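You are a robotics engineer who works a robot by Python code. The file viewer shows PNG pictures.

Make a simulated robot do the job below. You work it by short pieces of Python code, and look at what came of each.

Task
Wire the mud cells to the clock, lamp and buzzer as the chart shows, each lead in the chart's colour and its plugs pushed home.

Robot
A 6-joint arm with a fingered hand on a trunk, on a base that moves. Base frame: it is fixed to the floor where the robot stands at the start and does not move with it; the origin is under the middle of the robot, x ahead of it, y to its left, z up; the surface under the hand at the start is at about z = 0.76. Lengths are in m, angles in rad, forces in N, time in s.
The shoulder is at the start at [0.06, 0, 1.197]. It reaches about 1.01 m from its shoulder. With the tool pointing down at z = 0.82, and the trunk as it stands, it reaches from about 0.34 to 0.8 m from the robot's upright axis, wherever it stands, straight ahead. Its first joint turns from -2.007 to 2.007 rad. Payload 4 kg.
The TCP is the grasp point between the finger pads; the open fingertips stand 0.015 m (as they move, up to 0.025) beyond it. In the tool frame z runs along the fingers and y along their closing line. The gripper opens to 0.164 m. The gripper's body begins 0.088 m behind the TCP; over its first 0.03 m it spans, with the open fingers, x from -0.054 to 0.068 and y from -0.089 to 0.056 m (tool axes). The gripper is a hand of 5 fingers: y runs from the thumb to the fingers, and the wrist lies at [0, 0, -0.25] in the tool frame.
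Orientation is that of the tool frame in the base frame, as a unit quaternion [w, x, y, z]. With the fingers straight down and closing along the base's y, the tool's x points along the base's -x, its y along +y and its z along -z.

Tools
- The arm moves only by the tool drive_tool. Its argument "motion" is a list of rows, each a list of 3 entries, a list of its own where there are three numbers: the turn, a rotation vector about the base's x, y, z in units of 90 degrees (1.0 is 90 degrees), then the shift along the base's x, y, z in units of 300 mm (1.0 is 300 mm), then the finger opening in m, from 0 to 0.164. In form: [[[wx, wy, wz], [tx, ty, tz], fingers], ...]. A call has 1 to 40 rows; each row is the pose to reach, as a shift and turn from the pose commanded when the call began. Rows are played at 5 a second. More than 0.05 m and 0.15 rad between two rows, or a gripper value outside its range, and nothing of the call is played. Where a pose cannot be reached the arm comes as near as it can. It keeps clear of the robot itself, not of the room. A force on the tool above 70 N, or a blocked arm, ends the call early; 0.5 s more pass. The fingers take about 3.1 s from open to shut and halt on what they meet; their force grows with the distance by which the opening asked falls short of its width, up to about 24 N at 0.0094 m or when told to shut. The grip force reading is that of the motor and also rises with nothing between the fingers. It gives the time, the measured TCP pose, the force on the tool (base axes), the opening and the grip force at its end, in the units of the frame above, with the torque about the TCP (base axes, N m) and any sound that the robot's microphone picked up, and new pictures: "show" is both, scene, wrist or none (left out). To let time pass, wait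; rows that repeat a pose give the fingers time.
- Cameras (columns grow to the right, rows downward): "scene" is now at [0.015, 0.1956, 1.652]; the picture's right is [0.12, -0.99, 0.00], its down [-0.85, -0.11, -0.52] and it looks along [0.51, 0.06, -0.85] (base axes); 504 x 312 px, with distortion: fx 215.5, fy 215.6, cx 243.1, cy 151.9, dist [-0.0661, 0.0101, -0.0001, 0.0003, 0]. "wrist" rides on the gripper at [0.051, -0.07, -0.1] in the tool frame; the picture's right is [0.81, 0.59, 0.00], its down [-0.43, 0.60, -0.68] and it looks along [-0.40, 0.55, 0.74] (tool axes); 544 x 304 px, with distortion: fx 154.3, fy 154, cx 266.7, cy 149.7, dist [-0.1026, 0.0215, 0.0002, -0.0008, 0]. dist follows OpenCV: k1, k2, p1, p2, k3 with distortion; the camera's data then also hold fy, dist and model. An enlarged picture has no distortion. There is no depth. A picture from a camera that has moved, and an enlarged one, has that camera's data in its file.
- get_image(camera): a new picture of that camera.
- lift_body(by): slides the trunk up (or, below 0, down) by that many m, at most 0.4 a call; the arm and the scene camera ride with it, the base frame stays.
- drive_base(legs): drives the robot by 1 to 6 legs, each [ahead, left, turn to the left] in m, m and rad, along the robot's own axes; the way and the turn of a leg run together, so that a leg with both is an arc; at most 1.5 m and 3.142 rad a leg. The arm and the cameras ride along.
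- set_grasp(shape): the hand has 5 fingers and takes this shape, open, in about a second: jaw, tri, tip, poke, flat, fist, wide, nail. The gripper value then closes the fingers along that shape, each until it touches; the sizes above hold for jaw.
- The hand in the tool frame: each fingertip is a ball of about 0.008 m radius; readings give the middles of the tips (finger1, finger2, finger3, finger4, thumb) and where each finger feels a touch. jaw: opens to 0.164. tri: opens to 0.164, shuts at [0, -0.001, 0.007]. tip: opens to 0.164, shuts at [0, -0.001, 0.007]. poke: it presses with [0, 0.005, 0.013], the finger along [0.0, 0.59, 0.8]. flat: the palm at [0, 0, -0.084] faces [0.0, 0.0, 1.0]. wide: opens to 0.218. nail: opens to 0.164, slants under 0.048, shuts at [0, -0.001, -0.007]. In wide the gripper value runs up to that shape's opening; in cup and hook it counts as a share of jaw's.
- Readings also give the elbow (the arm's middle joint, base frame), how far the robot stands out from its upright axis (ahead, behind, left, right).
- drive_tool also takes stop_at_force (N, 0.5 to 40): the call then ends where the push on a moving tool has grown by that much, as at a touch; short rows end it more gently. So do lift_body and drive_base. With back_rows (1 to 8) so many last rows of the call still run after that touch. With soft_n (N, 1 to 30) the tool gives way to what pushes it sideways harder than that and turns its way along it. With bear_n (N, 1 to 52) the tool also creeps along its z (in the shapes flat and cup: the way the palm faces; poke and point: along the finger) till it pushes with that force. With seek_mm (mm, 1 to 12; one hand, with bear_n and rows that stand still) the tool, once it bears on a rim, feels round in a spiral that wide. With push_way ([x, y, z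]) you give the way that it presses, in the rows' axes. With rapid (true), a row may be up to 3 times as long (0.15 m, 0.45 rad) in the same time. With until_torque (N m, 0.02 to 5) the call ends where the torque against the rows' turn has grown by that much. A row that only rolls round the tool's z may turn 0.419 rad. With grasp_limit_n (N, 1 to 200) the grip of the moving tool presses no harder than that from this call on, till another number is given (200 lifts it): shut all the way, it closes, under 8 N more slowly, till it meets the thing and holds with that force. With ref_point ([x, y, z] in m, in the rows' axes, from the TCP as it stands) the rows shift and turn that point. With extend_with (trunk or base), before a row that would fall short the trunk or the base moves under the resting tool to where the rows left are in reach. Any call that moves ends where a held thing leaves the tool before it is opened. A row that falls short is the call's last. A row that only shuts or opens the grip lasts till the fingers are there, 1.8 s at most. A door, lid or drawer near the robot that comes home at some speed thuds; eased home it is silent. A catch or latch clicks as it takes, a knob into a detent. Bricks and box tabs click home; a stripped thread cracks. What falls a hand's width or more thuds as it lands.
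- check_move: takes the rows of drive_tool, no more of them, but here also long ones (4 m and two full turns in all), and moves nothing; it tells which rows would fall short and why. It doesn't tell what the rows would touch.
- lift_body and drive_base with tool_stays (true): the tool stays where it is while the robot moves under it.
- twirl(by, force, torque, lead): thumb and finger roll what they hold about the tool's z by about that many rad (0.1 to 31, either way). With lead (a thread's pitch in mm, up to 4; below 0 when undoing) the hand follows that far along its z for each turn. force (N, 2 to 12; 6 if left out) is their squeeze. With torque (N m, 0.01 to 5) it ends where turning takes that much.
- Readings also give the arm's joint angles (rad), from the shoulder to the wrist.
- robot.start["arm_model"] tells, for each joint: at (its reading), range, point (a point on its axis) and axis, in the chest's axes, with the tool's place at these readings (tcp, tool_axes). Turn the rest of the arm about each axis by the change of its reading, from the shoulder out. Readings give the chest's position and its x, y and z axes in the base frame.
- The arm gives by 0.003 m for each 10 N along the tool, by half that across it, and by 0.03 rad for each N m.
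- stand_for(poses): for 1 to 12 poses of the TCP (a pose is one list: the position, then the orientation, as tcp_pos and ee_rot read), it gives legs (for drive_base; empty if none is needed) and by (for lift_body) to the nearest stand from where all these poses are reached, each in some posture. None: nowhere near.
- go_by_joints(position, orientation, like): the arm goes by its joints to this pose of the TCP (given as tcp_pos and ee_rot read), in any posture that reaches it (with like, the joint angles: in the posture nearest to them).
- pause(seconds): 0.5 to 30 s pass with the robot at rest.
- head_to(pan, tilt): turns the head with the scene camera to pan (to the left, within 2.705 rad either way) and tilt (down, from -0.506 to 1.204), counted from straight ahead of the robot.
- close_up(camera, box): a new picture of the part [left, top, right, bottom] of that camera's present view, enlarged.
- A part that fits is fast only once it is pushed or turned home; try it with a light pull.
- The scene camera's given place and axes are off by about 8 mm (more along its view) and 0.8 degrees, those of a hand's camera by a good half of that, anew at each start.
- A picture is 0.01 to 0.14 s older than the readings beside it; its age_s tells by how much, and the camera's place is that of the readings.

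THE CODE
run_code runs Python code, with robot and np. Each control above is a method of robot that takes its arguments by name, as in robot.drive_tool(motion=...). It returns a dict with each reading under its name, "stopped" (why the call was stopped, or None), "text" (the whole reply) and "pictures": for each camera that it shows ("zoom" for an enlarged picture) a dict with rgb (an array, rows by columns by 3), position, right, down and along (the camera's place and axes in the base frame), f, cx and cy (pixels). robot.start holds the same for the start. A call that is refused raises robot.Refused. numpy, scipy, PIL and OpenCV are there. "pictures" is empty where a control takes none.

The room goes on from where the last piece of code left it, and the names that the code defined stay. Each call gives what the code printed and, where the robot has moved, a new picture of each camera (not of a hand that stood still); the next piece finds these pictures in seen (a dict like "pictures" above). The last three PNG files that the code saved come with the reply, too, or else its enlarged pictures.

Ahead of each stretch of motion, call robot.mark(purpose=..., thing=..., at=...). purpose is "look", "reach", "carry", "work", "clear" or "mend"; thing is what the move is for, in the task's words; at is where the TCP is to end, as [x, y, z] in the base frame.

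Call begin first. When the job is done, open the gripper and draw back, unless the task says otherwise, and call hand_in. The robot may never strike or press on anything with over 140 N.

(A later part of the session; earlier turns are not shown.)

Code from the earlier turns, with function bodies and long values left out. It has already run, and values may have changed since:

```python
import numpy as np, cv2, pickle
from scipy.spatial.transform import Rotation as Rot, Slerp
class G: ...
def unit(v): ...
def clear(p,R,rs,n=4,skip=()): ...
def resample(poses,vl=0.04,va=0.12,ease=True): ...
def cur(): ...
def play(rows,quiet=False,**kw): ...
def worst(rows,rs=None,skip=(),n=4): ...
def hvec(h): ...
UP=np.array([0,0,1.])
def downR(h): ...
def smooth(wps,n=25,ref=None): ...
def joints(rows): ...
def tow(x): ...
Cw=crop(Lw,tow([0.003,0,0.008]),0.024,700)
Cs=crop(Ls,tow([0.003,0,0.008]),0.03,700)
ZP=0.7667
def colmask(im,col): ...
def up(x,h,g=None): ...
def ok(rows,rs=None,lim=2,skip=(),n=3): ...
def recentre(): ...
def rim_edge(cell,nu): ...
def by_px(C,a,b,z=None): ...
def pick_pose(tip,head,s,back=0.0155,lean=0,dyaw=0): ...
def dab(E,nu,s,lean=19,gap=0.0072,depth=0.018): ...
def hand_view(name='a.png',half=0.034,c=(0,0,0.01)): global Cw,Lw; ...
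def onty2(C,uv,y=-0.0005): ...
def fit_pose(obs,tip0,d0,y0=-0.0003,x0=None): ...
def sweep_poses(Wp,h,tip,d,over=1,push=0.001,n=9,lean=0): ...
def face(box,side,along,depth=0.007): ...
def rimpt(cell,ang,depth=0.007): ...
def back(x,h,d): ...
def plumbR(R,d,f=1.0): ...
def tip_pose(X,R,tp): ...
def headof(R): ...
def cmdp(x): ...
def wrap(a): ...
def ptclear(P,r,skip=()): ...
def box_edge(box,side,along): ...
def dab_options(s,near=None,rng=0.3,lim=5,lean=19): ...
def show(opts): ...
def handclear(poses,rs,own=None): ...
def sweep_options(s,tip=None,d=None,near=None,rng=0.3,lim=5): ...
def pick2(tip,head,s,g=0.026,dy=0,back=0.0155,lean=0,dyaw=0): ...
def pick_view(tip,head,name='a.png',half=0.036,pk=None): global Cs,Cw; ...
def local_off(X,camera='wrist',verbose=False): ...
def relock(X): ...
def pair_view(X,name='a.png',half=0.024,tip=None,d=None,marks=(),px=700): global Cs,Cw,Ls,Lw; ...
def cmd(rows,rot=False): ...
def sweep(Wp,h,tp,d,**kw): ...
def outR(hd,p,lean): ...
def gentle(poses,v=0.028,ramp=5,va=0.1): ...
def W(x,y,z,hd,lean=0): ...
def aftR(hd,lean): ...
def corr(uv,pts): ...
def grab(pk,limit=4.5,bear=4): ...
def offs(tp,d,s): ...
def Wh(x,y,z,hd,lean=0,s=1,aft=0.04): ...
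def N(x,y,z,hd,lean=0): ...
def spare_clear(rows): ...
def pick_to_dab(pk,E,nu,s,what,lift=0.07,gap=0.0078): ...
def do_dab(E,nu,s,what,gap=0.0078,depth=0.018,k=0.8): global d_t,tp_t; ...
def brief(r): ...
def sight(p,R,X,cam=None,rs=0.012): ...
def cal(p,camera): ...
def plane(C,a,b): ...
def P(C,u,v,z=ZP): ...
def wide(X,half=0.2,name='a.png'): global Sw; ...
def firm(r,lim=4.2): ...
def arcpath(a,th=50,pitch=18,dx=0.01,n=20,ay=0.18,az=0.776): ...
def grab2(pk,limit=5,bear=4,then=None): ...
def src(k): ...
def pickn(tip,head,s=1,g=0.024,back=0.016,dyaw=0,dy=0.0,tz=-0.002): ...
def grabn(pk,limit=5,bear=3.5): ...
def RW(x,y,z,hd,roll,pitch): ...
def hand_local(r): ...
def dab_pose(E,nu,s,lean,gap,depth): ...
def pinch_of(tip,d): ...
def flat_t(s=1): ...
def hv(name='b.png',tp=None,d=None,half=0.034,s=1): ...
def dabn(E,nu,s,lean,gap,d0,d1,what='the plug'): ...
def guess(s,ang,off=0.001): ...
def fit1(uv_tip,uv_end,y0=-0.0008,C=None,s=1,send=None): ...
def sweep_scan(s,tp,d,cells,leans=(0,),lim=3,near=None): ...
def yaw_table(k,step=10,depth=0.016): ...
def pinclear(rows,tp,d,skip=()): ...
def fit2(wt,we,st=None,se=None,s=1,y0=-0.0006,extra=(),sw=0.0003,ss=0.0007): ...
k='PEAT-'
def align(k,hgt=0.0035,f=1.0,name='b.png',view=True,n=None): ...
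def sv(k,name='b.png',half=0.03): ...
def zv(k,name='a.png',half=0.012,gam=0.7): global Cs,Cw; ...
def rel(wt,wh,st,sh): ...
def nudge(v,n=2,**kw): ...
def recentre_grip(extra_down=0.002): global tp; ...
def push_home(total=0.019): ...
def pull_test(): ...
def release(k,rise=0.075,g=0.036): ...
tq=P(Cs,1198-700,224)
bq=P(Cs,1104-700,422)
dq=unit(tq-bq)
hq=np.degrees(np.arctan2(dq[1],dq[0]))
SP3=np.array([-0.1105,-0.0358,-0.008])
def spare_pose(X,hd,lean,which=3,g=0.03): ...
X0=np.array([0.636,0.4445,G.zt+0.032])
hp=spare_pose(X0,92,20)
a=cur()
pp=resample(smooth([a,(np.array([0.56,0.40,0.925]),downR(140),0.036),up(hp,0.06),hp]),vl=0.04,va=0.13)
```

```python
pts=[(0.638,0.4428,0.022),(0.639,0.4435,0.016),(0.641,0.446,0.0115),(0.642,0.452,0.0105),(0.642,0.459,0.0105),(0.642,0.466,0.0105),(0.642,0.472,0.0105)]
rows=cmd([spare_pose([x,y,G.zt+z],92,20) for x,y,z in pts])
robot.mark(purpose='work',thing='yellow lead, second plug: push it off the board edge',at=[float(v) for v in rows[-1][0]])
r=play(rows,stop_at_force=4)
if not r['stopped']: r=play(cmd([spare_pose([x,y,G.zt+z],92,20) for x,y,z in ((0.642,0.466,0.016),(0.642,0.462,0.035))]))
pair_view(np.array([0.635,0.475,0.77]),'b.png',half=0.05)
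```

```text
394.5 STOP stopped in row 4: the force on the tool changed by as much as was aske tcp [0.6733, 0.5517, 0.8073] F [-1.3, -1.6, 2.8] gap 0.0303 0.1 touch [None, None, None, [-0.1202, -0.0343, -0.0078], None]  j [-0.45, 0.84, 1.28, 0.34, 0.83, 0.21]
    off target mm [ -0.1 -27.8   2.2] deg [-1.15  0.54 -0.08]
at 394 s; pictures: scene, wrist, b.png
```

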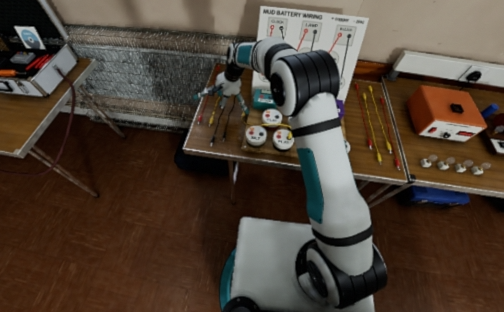

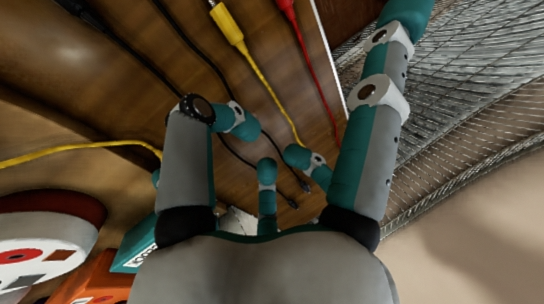

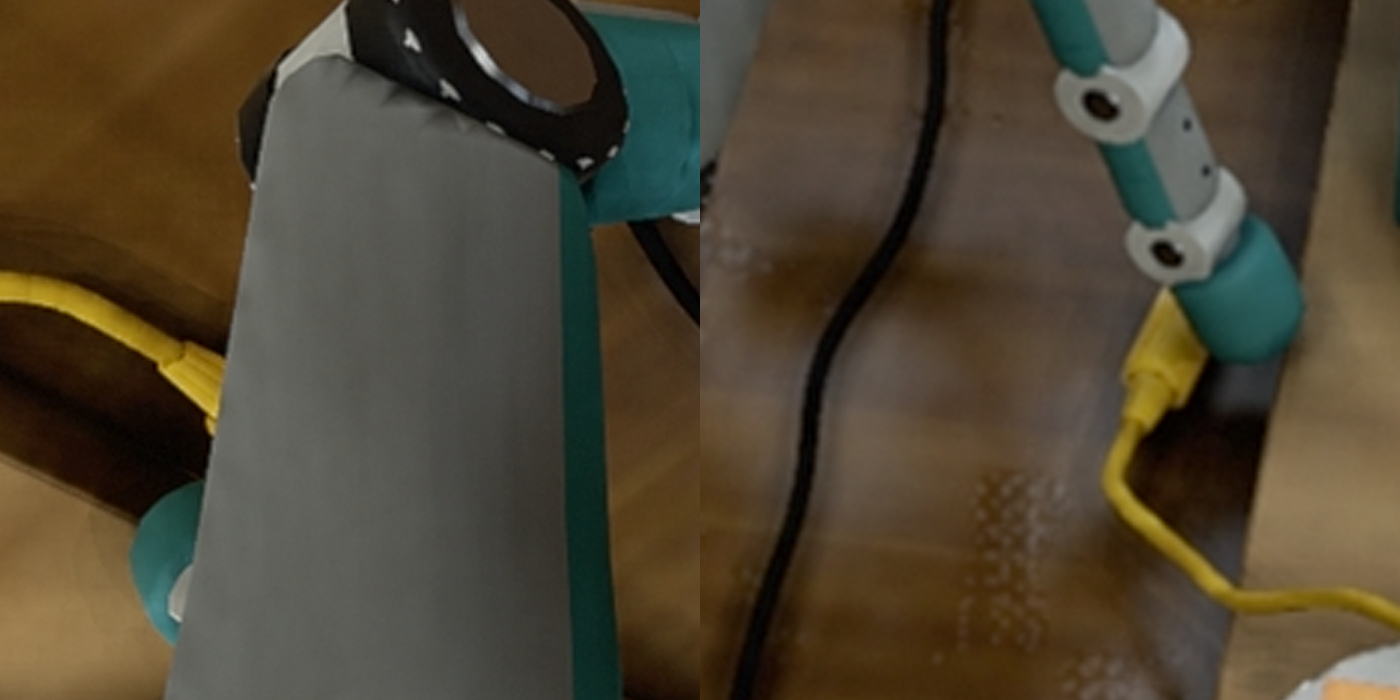

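```python
print(tow(G.tips[3]),G.tips[3]); a=cur()
rows=[(a[0]+np.array(v),spare_pose(X0,92,20)[1],a[2]) for v in ((0,0.001,0.0025),(0,0.006,0.0025),(0,0.011,0.001),(0,0.016,-0.001),(0,0.022,-0.002),(0,0.028,-0.002))]
r=play(rows,stop_at_force=4); print(tow(G.tips[3]),G.tips[3])
pair_view(np.array([0.635,0.475,0.77]),'b.png',half=0.05)
```

```text
[0.6414 0.4437 0.7789] [-0.1099 -0.0364 -0.0093]
396.2  tcp [0.6725, 0.5805, 0.8029] F [0.0, 0.5, 0.0] gap 0.0303 0.0 touch None  j [-0.48, 0.87, 1.25, 0.37, 0.8, 0.21]
    off target mm [-0.8  0.8 -2.4] deg [ 0.74 -0.38  0.2 ]
[0.6409 0.469  0.7715] [-0.1136 -0.037  -0.0118]
at 396 s; pictures: scene, wrist, b.png
```

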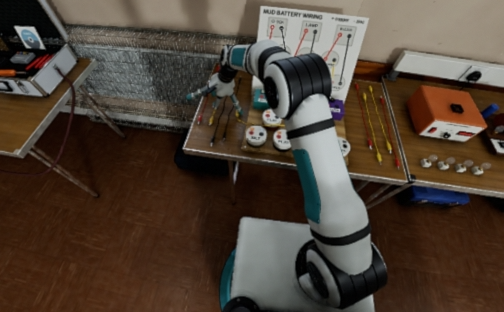

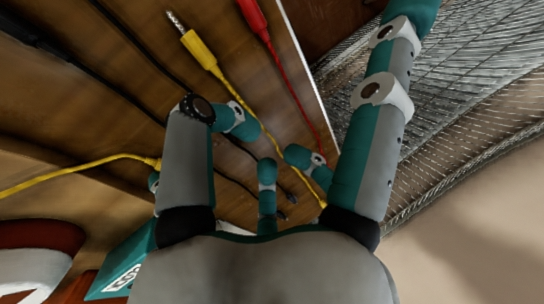

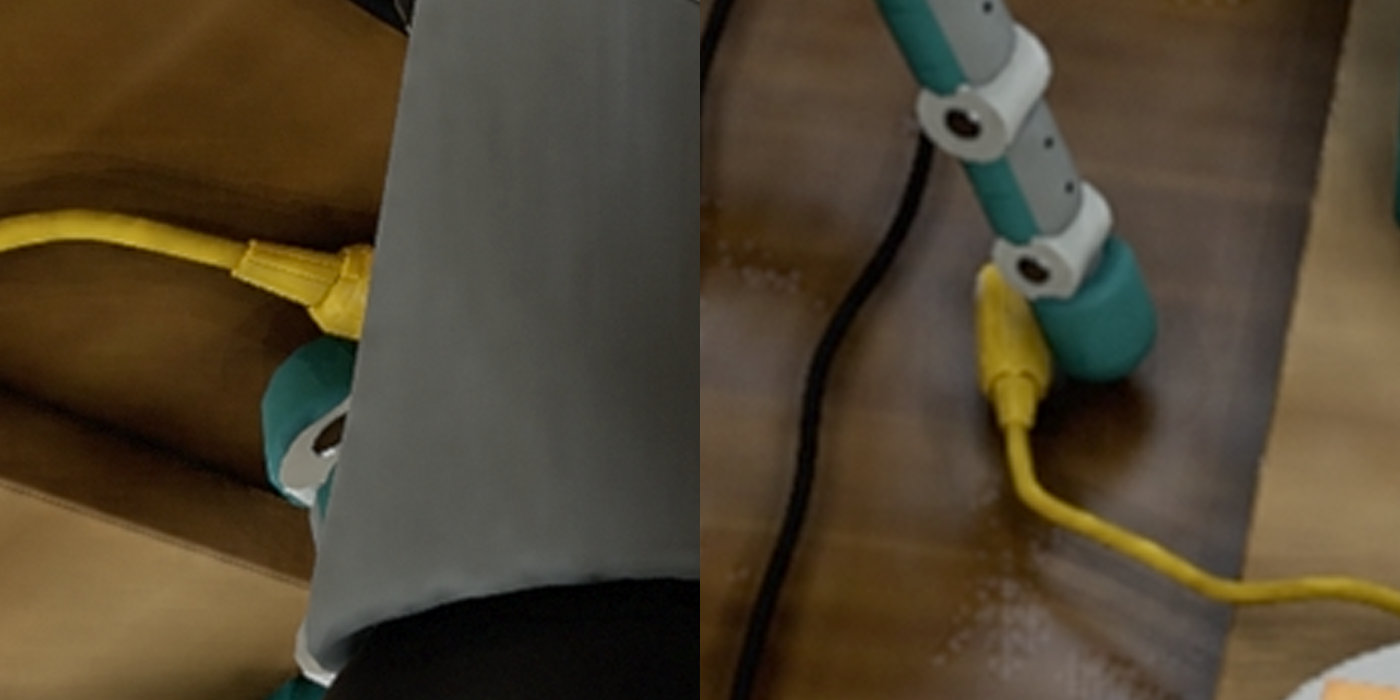

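```python
bq=P(Cs,1018-700,425); sq=P(Cs,1012-700,280); dq=unit(sq-bq); hq=np.degrees(np.arctan2(dq[1],dq[0])); tq=bq+dq*0.054; print(bq,sq,hq)
a=cur(); pk=pickn(tq,hq,tz=-0.0082,g=0.024); G.spare='out'
wps=[a,(a[0]+[0,-0.005,0.012],a[1],0.03),(a[0]+[-0.003,-0.012,0.06],a[1],0.03),(np.array([0.655,0.53,0.885]),downR(55),0.024),up(pk,0.075),up(pk,0.03)]
pp=resample(smooth(wps),vl=0.035,va=0.13)
robot.mark(purpose='reach',thing='yellow lead (PEAT− to SAND+), second plug',at=[float(v) for v in pk[0]])
if ok(pp[1:]): r=play(pp); relock(tq); pick_view(tq,hq,pk=pk,half=0.045)
```

```text
[0.6197 0.4787 0.7667] [0.6536 0.4845 0.7667] 9.78336707353931
15 rows [(14.4, 'CLOCK', 'fin1', 14), (23.9, 'board', 'fin2', 14), (29.6, 'table', 'tip1', 14)] {'err': 0.0, 'step': [0.01, 0.06, 0.04, 0.07, 0.07, 0.17], 'j6': (0.87, 1.2), 'j7': (0.24, 1.86), 'end': [-0.46, 0.83, 1.31, 0.0, 1.0, 1.86]}
400.3  tcp [0.6416, 0.4825, 0.7891] F [-0.1, 0.3, 0.9] gap 0.0241 0.1 touch None  j [-0.47, 0.82, 1.33, -0.02, 0.98, 1.87]
    off target mm [ 0.4  1.6 -1.7] deg [-0.38 -0.95  0.31]
ow None os [-1.1  0.8  0. ]
at 400 s; pictures: scene, wrist, a.png
```

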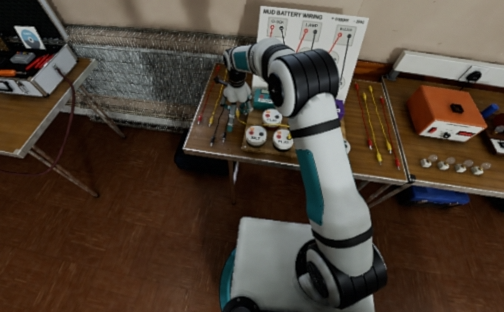

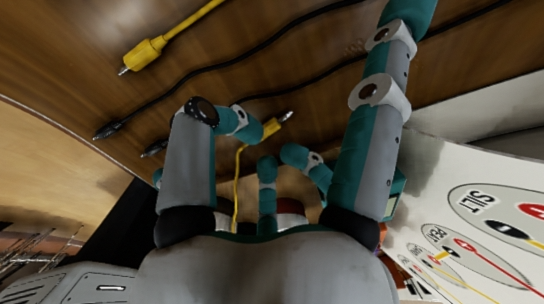

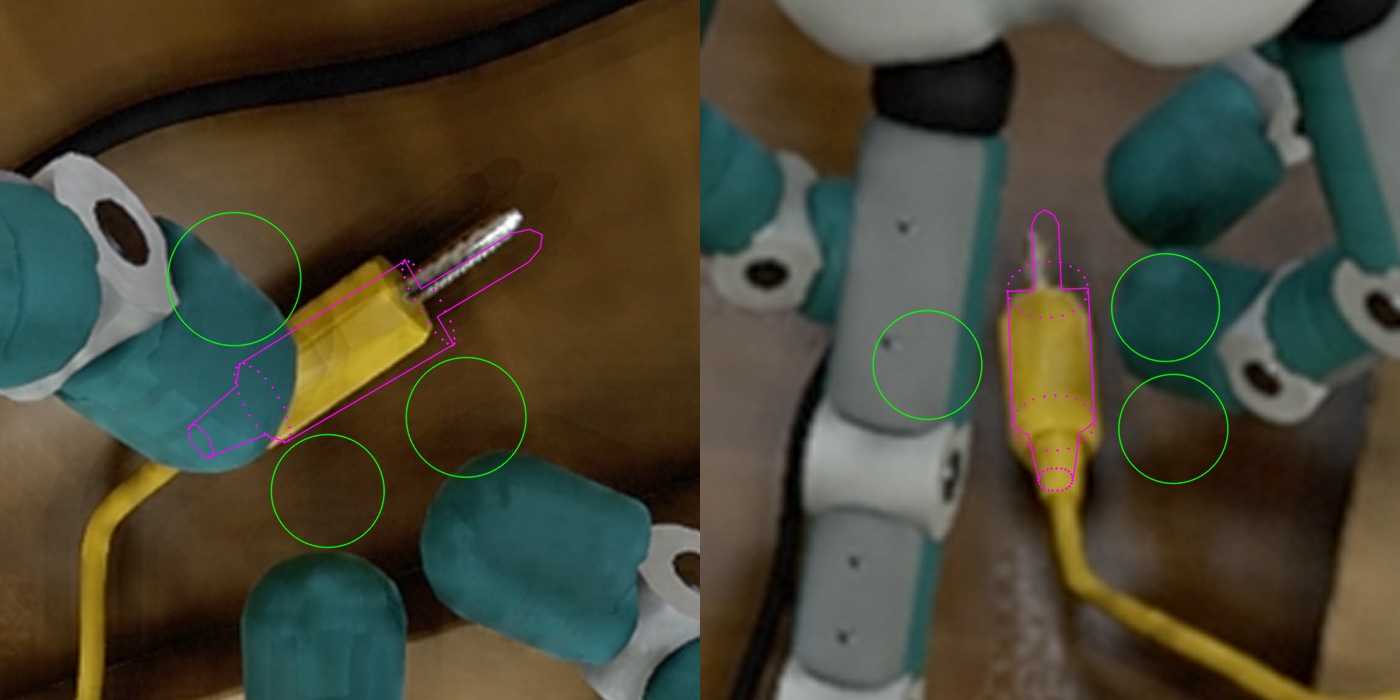

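```python
tq=P(Cw,521,213); cq_=P(Cw,160,470); dq=unit(tq-cq_); hq=np.degrees(np.arctan2(dq[1],dq[0])); print(tq,hq,P(Cs,1035-700,228),P(Cs,1058-700,495))
pk=pickn(tq,hq,tz=-0.0082,g=0.024,back=0.015); G.spare='out'; print(clear(pk[0],pk[1],0.02,4))
rows=cmd([up(pk,0.02),up(pk,0.012)]); play(rows,quiet=True)
good=grabn(pk); hv()
```

```text
[0.6717 0.4916 0.7667] 14.149822158850036 [0.6691 0.4887 0.7667] [0.6178 0.4781 0.7667]
[(-0.4, 'table', 'tip1'), (1.9, 'board', 'fin2'), (17.7, 'CLOCK', 'fin1'), (47.4, 'CLAY', 'fin2')]
   landed, tips z [0.7722 0.7727 0.7728] [None, None, [-0.0268, 0.0407, -0.0115], None, None]
   shut at 404.4 gap 0.0106 z [0.7669 0.7702 0.7701 0.7655 0.7703] [[0.1029, -0.0327, 0.004], [0.0056, 0.0063, -0.0048], [-0.0058, 0.0065, -0.0053], [-0.1063, -0.0339, 0.0021], [-0.0002, -0.0082, -0.0051]] [-0.43, 0.22, 2.33]
   eased 405.6 gap 0.0106 force 5.2 [[0.0966, -0.032, 0.0081], [0.0057, 0.0054, -0.005], [-0.0047, 0.0062, -0.0053], [-0.1015, -0.0331, 0.0063], [0.0003, -0.0083, -0.0046]] tips [[0.0973, -0.0299, 0.0016], [0.0071, 0.0115, -0.0077], [-0.0068, 0.0095, -0.0077], [-0.1006, -0.0334, 0.0002], [0.0, -0.0133, -0.0079]] GOOD
at 406 s; pictures: scene, wrist, b.png
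```

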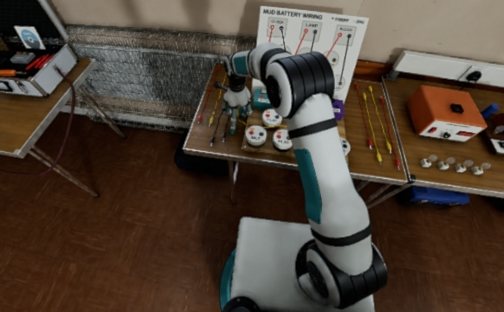

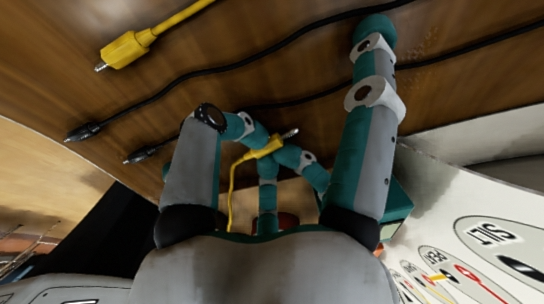

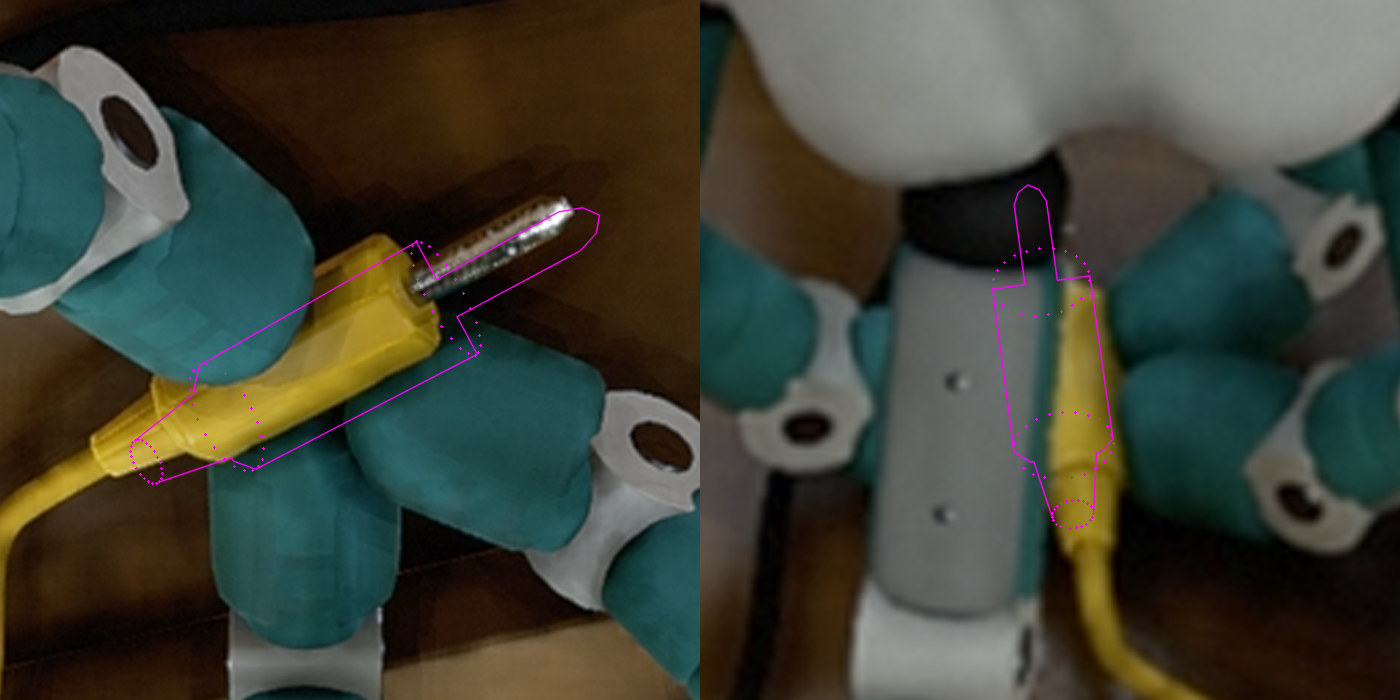

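```python
a=cur(); b=a[0]+np.array([-0.001,0.0045,-0.0055])
r=play([(a[0]+[-0.001,0.0045,0],a[1],0.0),(b,a[1],0.0),(b,a[1],0.019)],quiet=True)
c=b+a[1].apply([-0.002,0,0]); r=play([(c,a[1],0.019),(c-UP*0.004,a[1],0.019),(c-UP*0.007,a[1],0.019)],stop_at_force=3); print(tow(G.tips)[:,2])
G.cpos=np.r_[c[:2],G.p[2]]; G.cRt=a[1]
def shutn(xy,R,limit=5,bear=6):
    G.cpos=np.r_[xy,G.p[2]]; G.cRt=R
    r=play([(G.cpos,R,G.cg),(G.cpos,R,0.0),(G.cpos,R,0.0)],grasp_limit_n=limit,bear_n=bear,quiet=True)
    G.cpos=np.r_[xy,G.p[2]-0.0015]; G.cRt=R; print('   shut',r['clock'],'gap',r['finger_gap'],r['finger_force'],'z',tow(G.tips)[:,2],r.get('touch'),r.get('mean force')); a=cur()
    r=play([up(a,h) for h in (0.001,0.002,0.0035,0.008)],quiet=True)
    t=r.get('touch') or [None]*5; good=all(t[i] is not None for i in (1,2,4)) and 0.0095<r['finger_gap']<0.016
    print('   eased',r['clock'],'gap',r['finger_gap'],'force',r['finger_force'],[t[i] for i in (1,2,4)],'GOOD' if good else 'DOUBTFUL'); return good
good=shutn(c[:2],a[1]); hv()
```

```text
408.2 STOP stopped in row 3: the force on the tool changed by as much as was aske tcp [0.6385, 0.4864, 0.7677] F [-0.5, 0.2, 4.7] gap 0.018 0.1 touch [[0.0944, -0.0314, 0.0085], None, None, [-0.0998, -0.0318, 0.0078], None]  j [-0.47, 0.86, 1.32, -0.01, 0.96, 1.81]
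    off target mm [-0.4  1.8 11.8] deg [-0.04 -0.58 -0.13]
[0.7664 0.7755 0.7746 0.7654 0.7749]
   shut 410.3 gap 0.0096 4.8 z [0.7699 0.7706 0.7704 0.7669 0.7718] [None, [0.0063, 0.0062, -0.0028], [-0.0054, 0.0057, -0.0027], [-0.1048, -0.0338, 0.0024], [0.0009, -0.007, -0.0033]] [-0.29, 0.17, 3.77]
   eased 411.6 gap 0.0095 force 5.0 [[0.0064, 0.0062, -0.0031], [-0.0061, 0.006, -0.0034], [0.0011, -0.0071, -0.0042]] DOUBTFUL
at 412 s; pictures: scene, wrist, b.png
```

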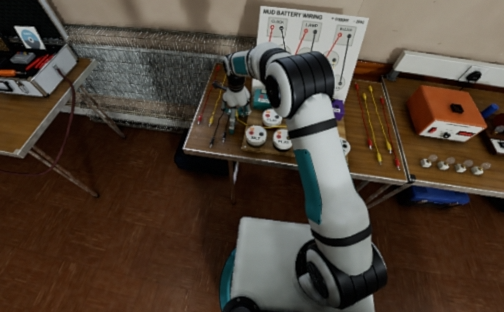

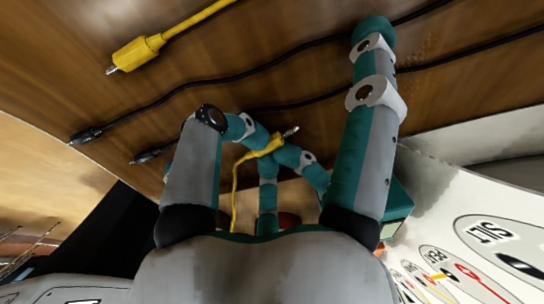

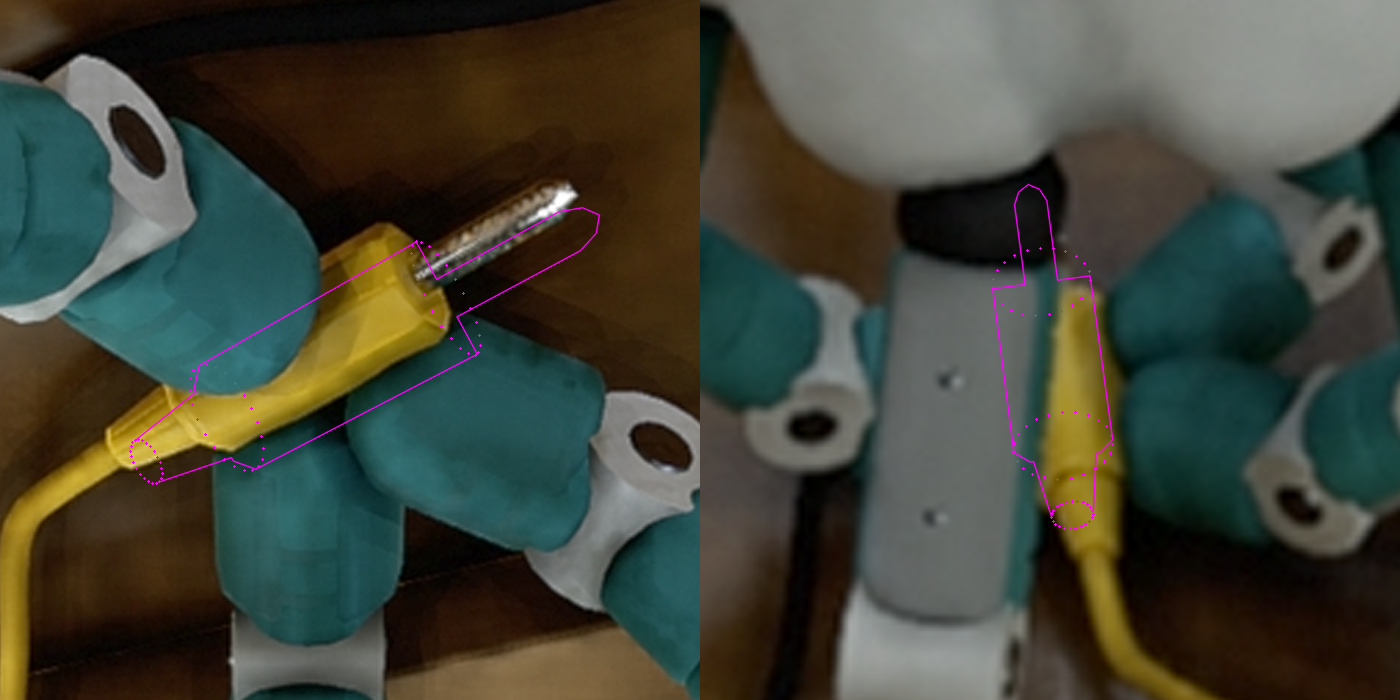

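```python
a=cur(); robot.mark(purpose='mend',thing='yellow lead, second plug: grip it deeper',at=[float(v) for v in a[0]-UP*0.008])
r=play([up(a,-0.004),up(a,-0.004,0.026),up(a,0.004,0.026),up(a,0.012,0.026),up(a,0.012,0.026)],grasp_limit_n=200); print(G.tips)
pick_view(tq,hq,pk=pk,half=0.04)
```

```text
413.9  tcp [0.6388, 0.4866, 0.7799] F [0.1, 0.1, 0.2] gap 0.0265 0.1 touch None  j [-0.48, 0.83, 1.33, -0.01, 0.96, 1.81]
    off target mm [-0.1  2.  -2.3] deg [-0.23 -0.95 -0.14]
[[ 0.1127 -0.0368 -0.0118]
 [ 0.0135  0.0167 -0.0083]
 [-0.0127  0.0171 -0.007 ]
 [-0.1128 -0.0366 -0.0112]
 [-0.0008 -0.0215 -0.0065]]
at 414 s; pictures: scene, wrist, a.png
```

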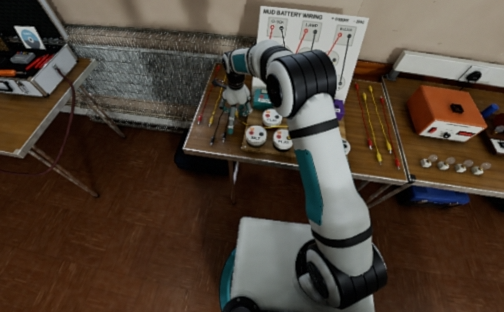

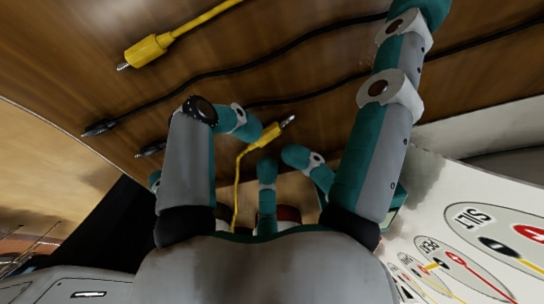

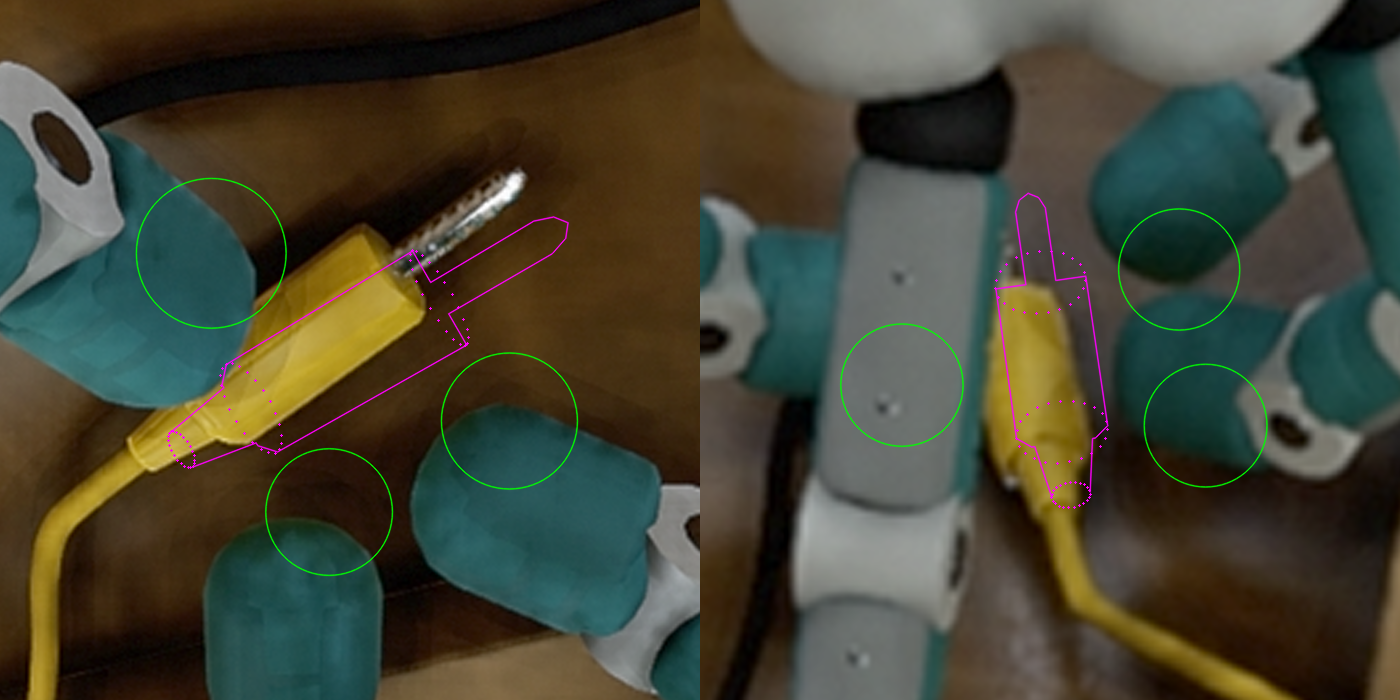

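```python
tq=P(Cw,526,172); bq=P(Cw,142,457); dq=unit(tq-bq); hq=np.degrees(np.arctan2(dq[1],dq[0])); print(tq,hq,np.linalg.norm(tq-bq))
def grabn(pk,limit=5,bear=6):
    pk=cmd([pk],rot=True)[0]; pk=(np.r_[pk[0][:2],pk[0][2]+(G.p-G.cpos)[2]],pk[1],pk[2])
    hs=[h for h in (0.022,0.014,0.008) if h<G.p[2]-pk[0][2]-0.002]
    r=play([up(pk,h) for h in hs+[0.003,-0.001,-0.005]],stop_at_force=3.5,quiet=True)
    tz=tow(G.tips[[1,2,4]])[:,2]; print('   landed, tips z',tz,r.get('touch'))
    if tz.mean()>0.7705:
        G.cpos=np.r_[pk[0][:2],G.p[2]]; G.cRt=pk[1]
        r=play([(G.cpos,pk[1],G.cg)]*3,bear_n=bear,quiet=True); tz=tow(G.tips[[1,2,4]])[:,2]; print('   pressed, tips z',tz,r.get('touch'))
        if tz.mean()>0.7712: return False
    return shutn(pk[0][:2],pk[1],limit,bear)
pk=pickn(tq,hq,tz=-0.0078,g=0.022,back=0.016,dy=-0.001,dyaw=-2); G.spare='out'; print(clear(pk[0],pk[1],0.019,4))
good=grabn(pk); hv()
```

```text
[0.6692 0.4991 0.7667] 20.12617894696788 0.05736635732715955
[(-0.0, 'table', 'tip1'), (4.6, 'board', 'fin2'), (24.4, 'CLOCK', 'fin1'), (49.4, 'SILT', 'spare3')]
   landed, tips z [0.7688 0.7689 0.7689] [None, [0.0113, 0.0158, 0.0007], [-0.0289, 0.0429, -0.0151], None, [0.0003, -0.0192, -0.0002]]
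   shut 417.2 gap 0.0133 4.7 z [0.7681 0.7679 0.7682 0.7663 0.7686] [[0.1101, -0.035, 0.0001], [0.0079, 0.006, -0.0068], [-0.0087, 0.0058, -0.0085], [-0.1071, -0.0346, 0.0004], [0.0001, -0.007, -0.0088]] [-0.34, -0.06, 4.97]
   eased 418.4 gap 0.0131 force 5.0 [[0.0079, 0.0049, -0.0076], [-0.0076, 0.0048, -0.0088], [-0.0004, -0.0072, -0.0091]] GOOD
at 418 s; pictures: scene, wrist, b.png
```

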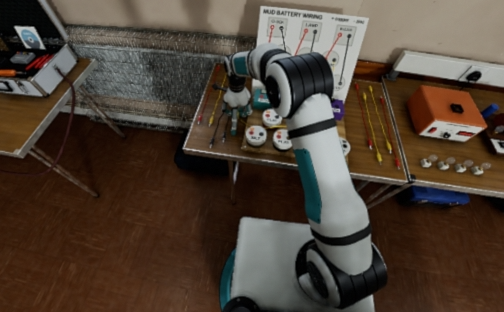

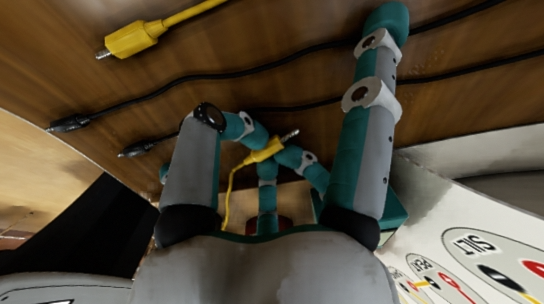

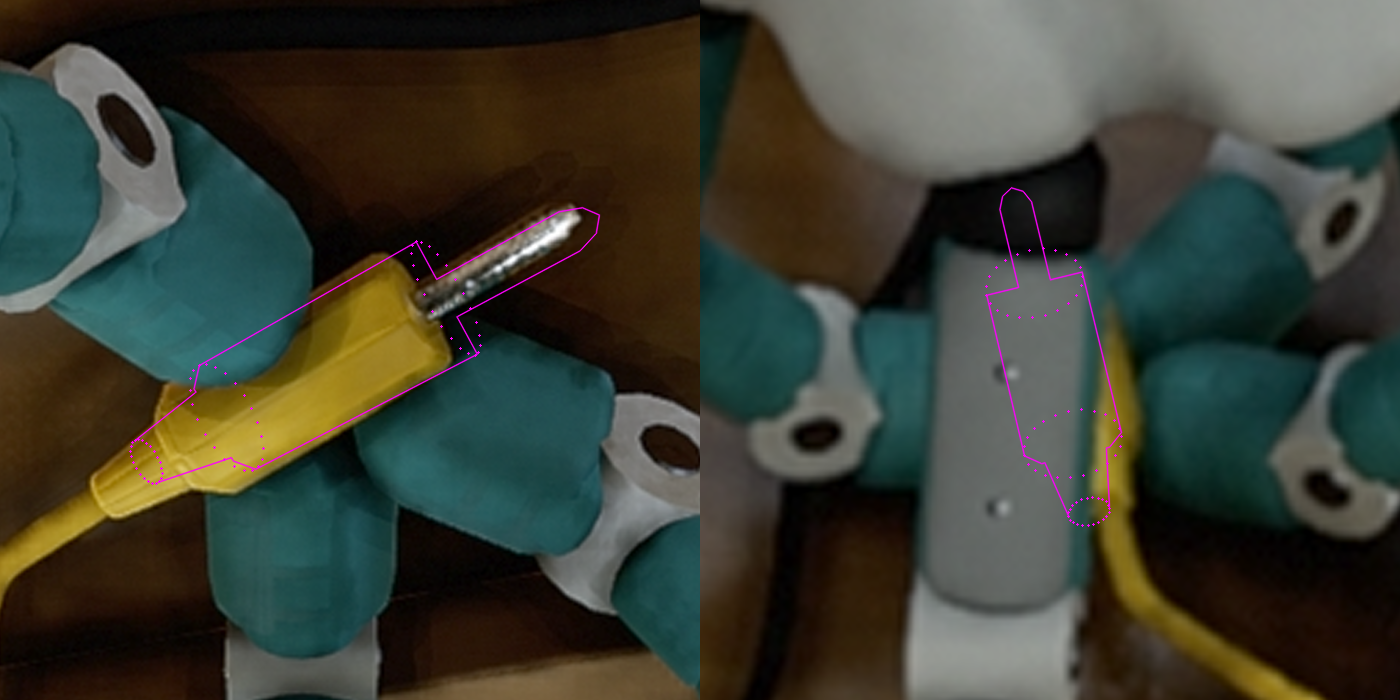

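```python
a=cur(); nu=176; E=rim_edge('SILT',nu); dh=dab_pose(E,nu,1,24,0.0075,-0.016); G.spare='in'
wps=[a,(a[0]+[-0.012,-0.003,0.055],downR(25),0.0),(np.array([0.575,0.475,0.875]),downR(65),0.0),(np.array([0.50,0.465,0.89]),outR(125,[0.5,0.46,0],5),0.0),(np.array([0.455,0.42,0.88]),outR(178,[0.45,0.42,0],16),0.0),up(dh,0.012),dh]
pp=resample(smooth(wps),vl=0.028,va=0.13); print(len(pp),joints(pp),worst(pp[2:],rs=0.012))
robot.mark(purpose='carry',thing='yellow lead, second plug: to a rim to tilt it pin-down',at=[float(v) for v in dh[0]])
r=play(pp); relock(E); hv(half=0.04); wide([0.53,0.36,0.81],0.16)
```

```text
28 {'err': 0.0, 'step': [0.03, 0.06, 0.05, 0.22, 0.05, 0.15], 'j6': (np.float64(0.4), np.float64(1.03)), 'j7': (np.float64(-0.89), np.float64(1.69)), 'end': [-0.62, 0.15, 2.37, -0.74, 0.4, -0.54]} [(9.8, 'SILT', 'tip2', 25), (30.2, 'table', 'spare0', 25), (41.0, 'CLOCK', 'fin1', 0), (43.1, 'board', 'spare3', 0)]
424.5  tcp [0.4526, 0.3957, 0.8271] F [0.1, 0.2, 0.1] gap 0.013 5.0 touch [None, [0.0081, 0.005, -0.0074], [-0.0084, 0.0045, -0.0077], None, [0.0002, -0.007, -0.0089]]  j [-0.62, 0.15, 2.36, -0.68, 0.4, -0.6]
    off target mm [-1.8  2.3 -1.1] deg [0.38 1.02 0.24]
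ow [-0.3  0.9  0. ] os [-0.9  0.9  0. ]
at 424 s; pictures: scene, wrist, b.png, a.png
```

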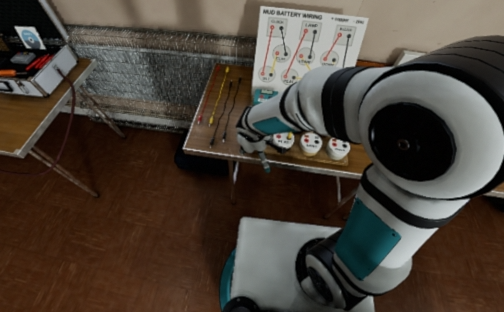

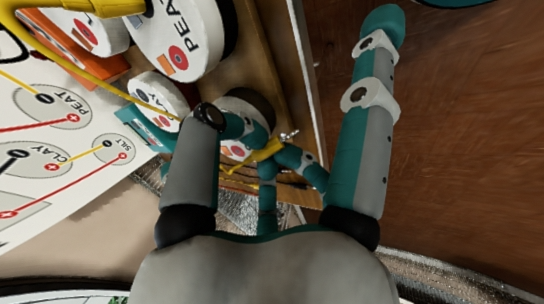

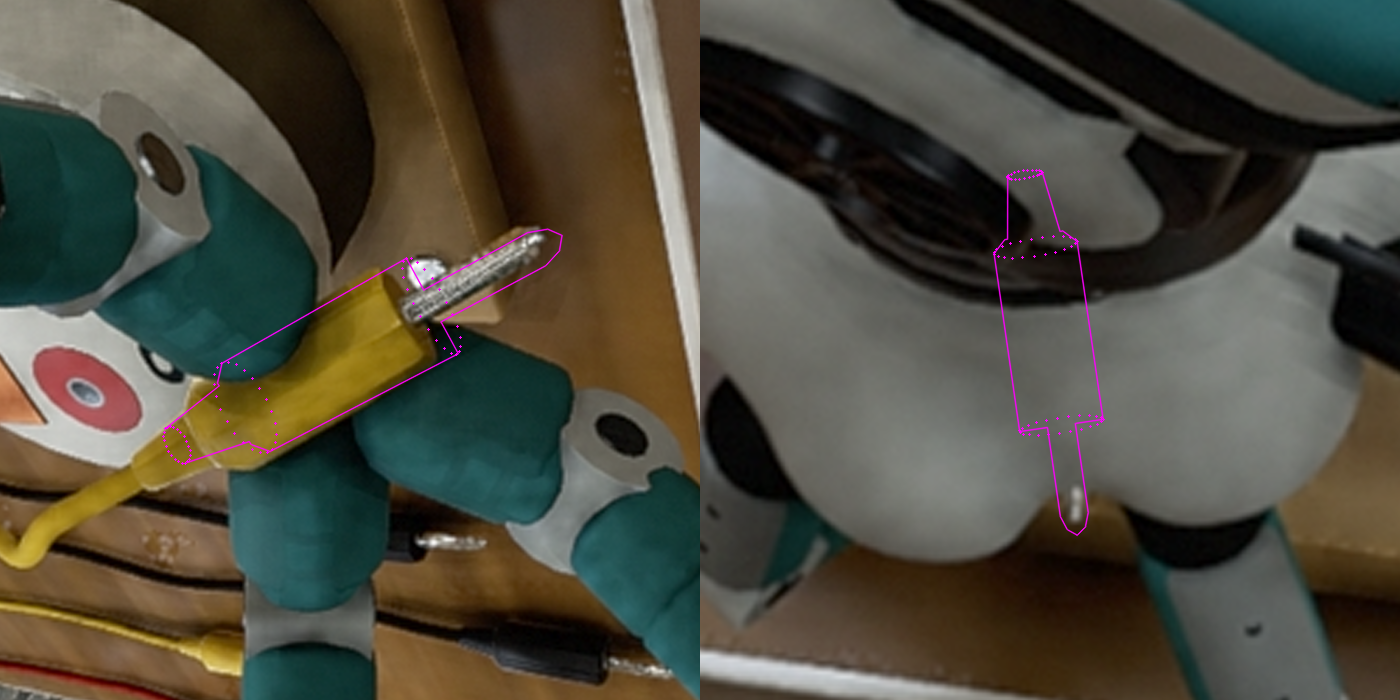

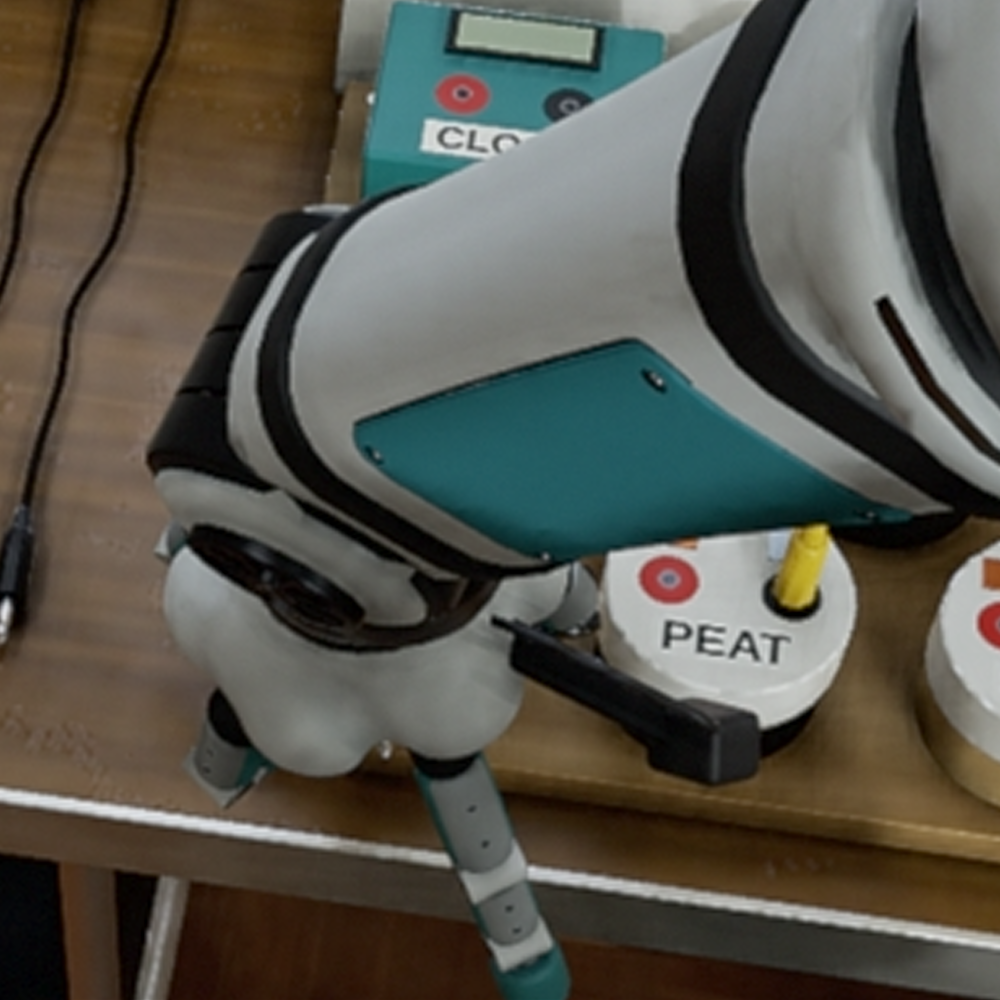

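```python
r=dabn(E+G.ow*0.8,nu,1,24,0.008,-0.010,0.009,'the yellow plug')
tp,d=guess(1,35,0.0); tp=tp-d*0.002; hv('b.png',tp,d)
```

```text
426.1  tcp [0.454, 0.3951, 0.8002] F [-1.0, 1.3, -0.3] gap 0.0118 5.3 touch [None, [0.0066, 0.0057, -0.0079], [-0.0039, 0.0055, -0.0113], None, [0.0001, -0.0069, -0.0094]]  j [-0.61, 0.22, 2.36, -0.8, 0.34, -0.48]
    off target mm [-1.5  3.2 -3. ] deg [0.25 1.12 0.21]
   tips [[0.0065, 0.0109, -0.0095], [-0.0072, 0.01, -0.0089], [-0.0004, -0.0117, -0.0084]]
at 426 s; pictures: scene, wrist, b.png
```

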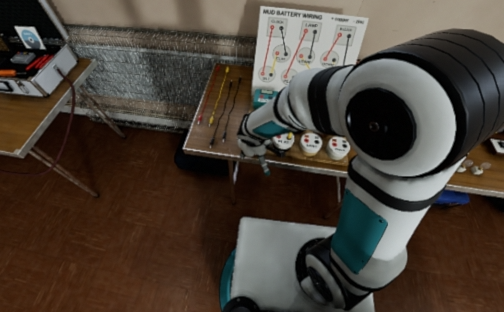

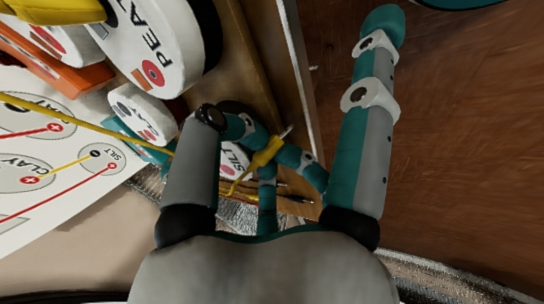

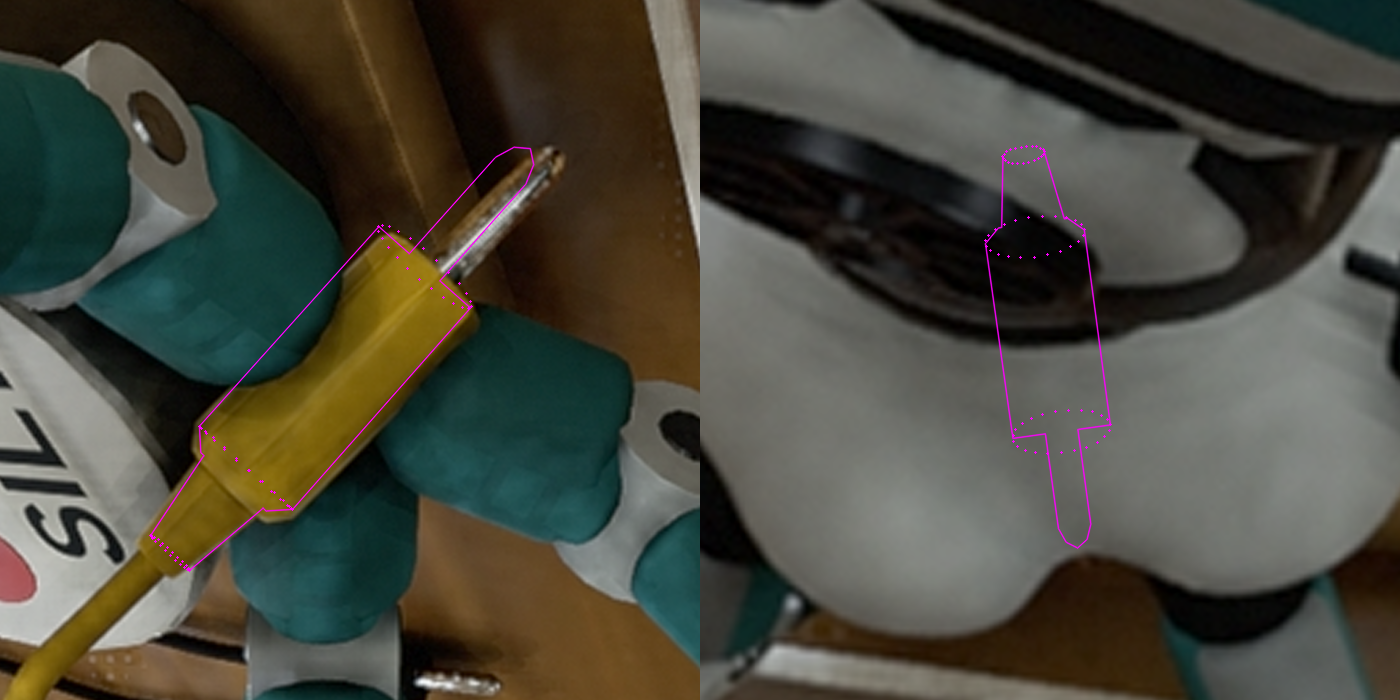

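```python
tp,d=fit1((558,150),(160,560),y0=-0.0005)
a=cur(); r=play([(a[0]-hvec(nu)*0.001-UP*0.001,a[1],0.0),(a[0]-hvec(nu)*0.0018-UP*0.002,a[1],0.0)],stop_at_force=5)
def turn_plug(tp,d,deg,s=1):
    q=pinch_of(tp,d); Rr=Rot.from_rotvec([0,-s*np.radians(deg),0]); return q+Rr.apply(tp-q),Rr.apply(d)
tp,d=turn_plug(tp,d,4)
def to_sweep(Wp,h,nu,lean=-6,what='plug',via=(),force=3.5,hgt=0.06,go=True):
    arc=sweep_poses(Wp,h,tp,d,lean=lean); pre=back(arc[0],h,0.007)
    a=cur(); out=(a[0]+hvec(nu)*0.006+UP*0.012,a[1],0.0)
    wps=[a,out,(a[0]+hvec(nu)*0.004+UP*hgt,a[1],0.0)]+list(via)+[(pre[0]+UP*0.05+hvec(h)*0.008,pre[1],0.0),up(pre,0.022),pre]
    pp=resample(smooth(wps),vl=0.025,va=0.11); G.spare='in'; j=joints(pp); w=worst(pp[2:],rs=0.012); pc=pinclear(pp[2:],tp,d); print(len(pp),j,w,pc)
    if go and j['err']<0.002 and w[0][0]>1 and pc[0]>1.5:
        robot.mark(purpose='carry',thing=what+': to a rim to stand it upright',at=[float(v) for v in pre[0]])
        r=play(pp,grasp_limit_n=force); relock(Wp); hv('b.png',tp,d); return True
    print('NOT MOVED'); return False
Wp,h=rimpt('SILT',36,0.0065)
to_sweep(Wp,h,nu,lean=-7,what='yellow lead, second plug'); wide([0.55,0.36,0.81],0.16)
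```

```text
tip [ 0.028  -0.0006  0.0077] len 0.0553 down 30.3 side -0.1 pinch [ 0.     -0.0005 -0.0086] to tip 0.0324 offs 0.1
427.7  tcp [0.4564, 0.3931, 0.7992] F [-1.2, 0.9, 0.1] gap 0.0113 4.9 touch [None, [0.0049, 0.0059, -0.009], [-0.0069, 0.0058, -0.0091], None, [0.0011, -0.0055, -0.0093]]  j [-0.6, 0.22, 2.36, -0.81, 0.34, -0.47]
    off target mm [-0.9  1.3 -2. ] deg [0.27 1.01 0.22]
12 {'err': 0.0, 'step': [0.04, 0.1, 0.14, 0.23, 0.12, 0.31], 'j6': (np.float64(0.36), np.float64(1.1)), 'j7': (np.float64(-1.72), np.float64(-0.44)), 'end': [-0.46, 0.64, 1.58, -0.02, 1.05, -1.72]} [(-1.2, 'SILT', 'spare0', 9), (16.2, 'PEAT', 'spare0', 9), (27.3, 'CLAY', 'fin4', 9), (34.8, 'board', 'spare3', 9)] (5.5, 'SILT', 9)
NOT MOVED
at 428 s; pictures: scene, wrist, a.png
```

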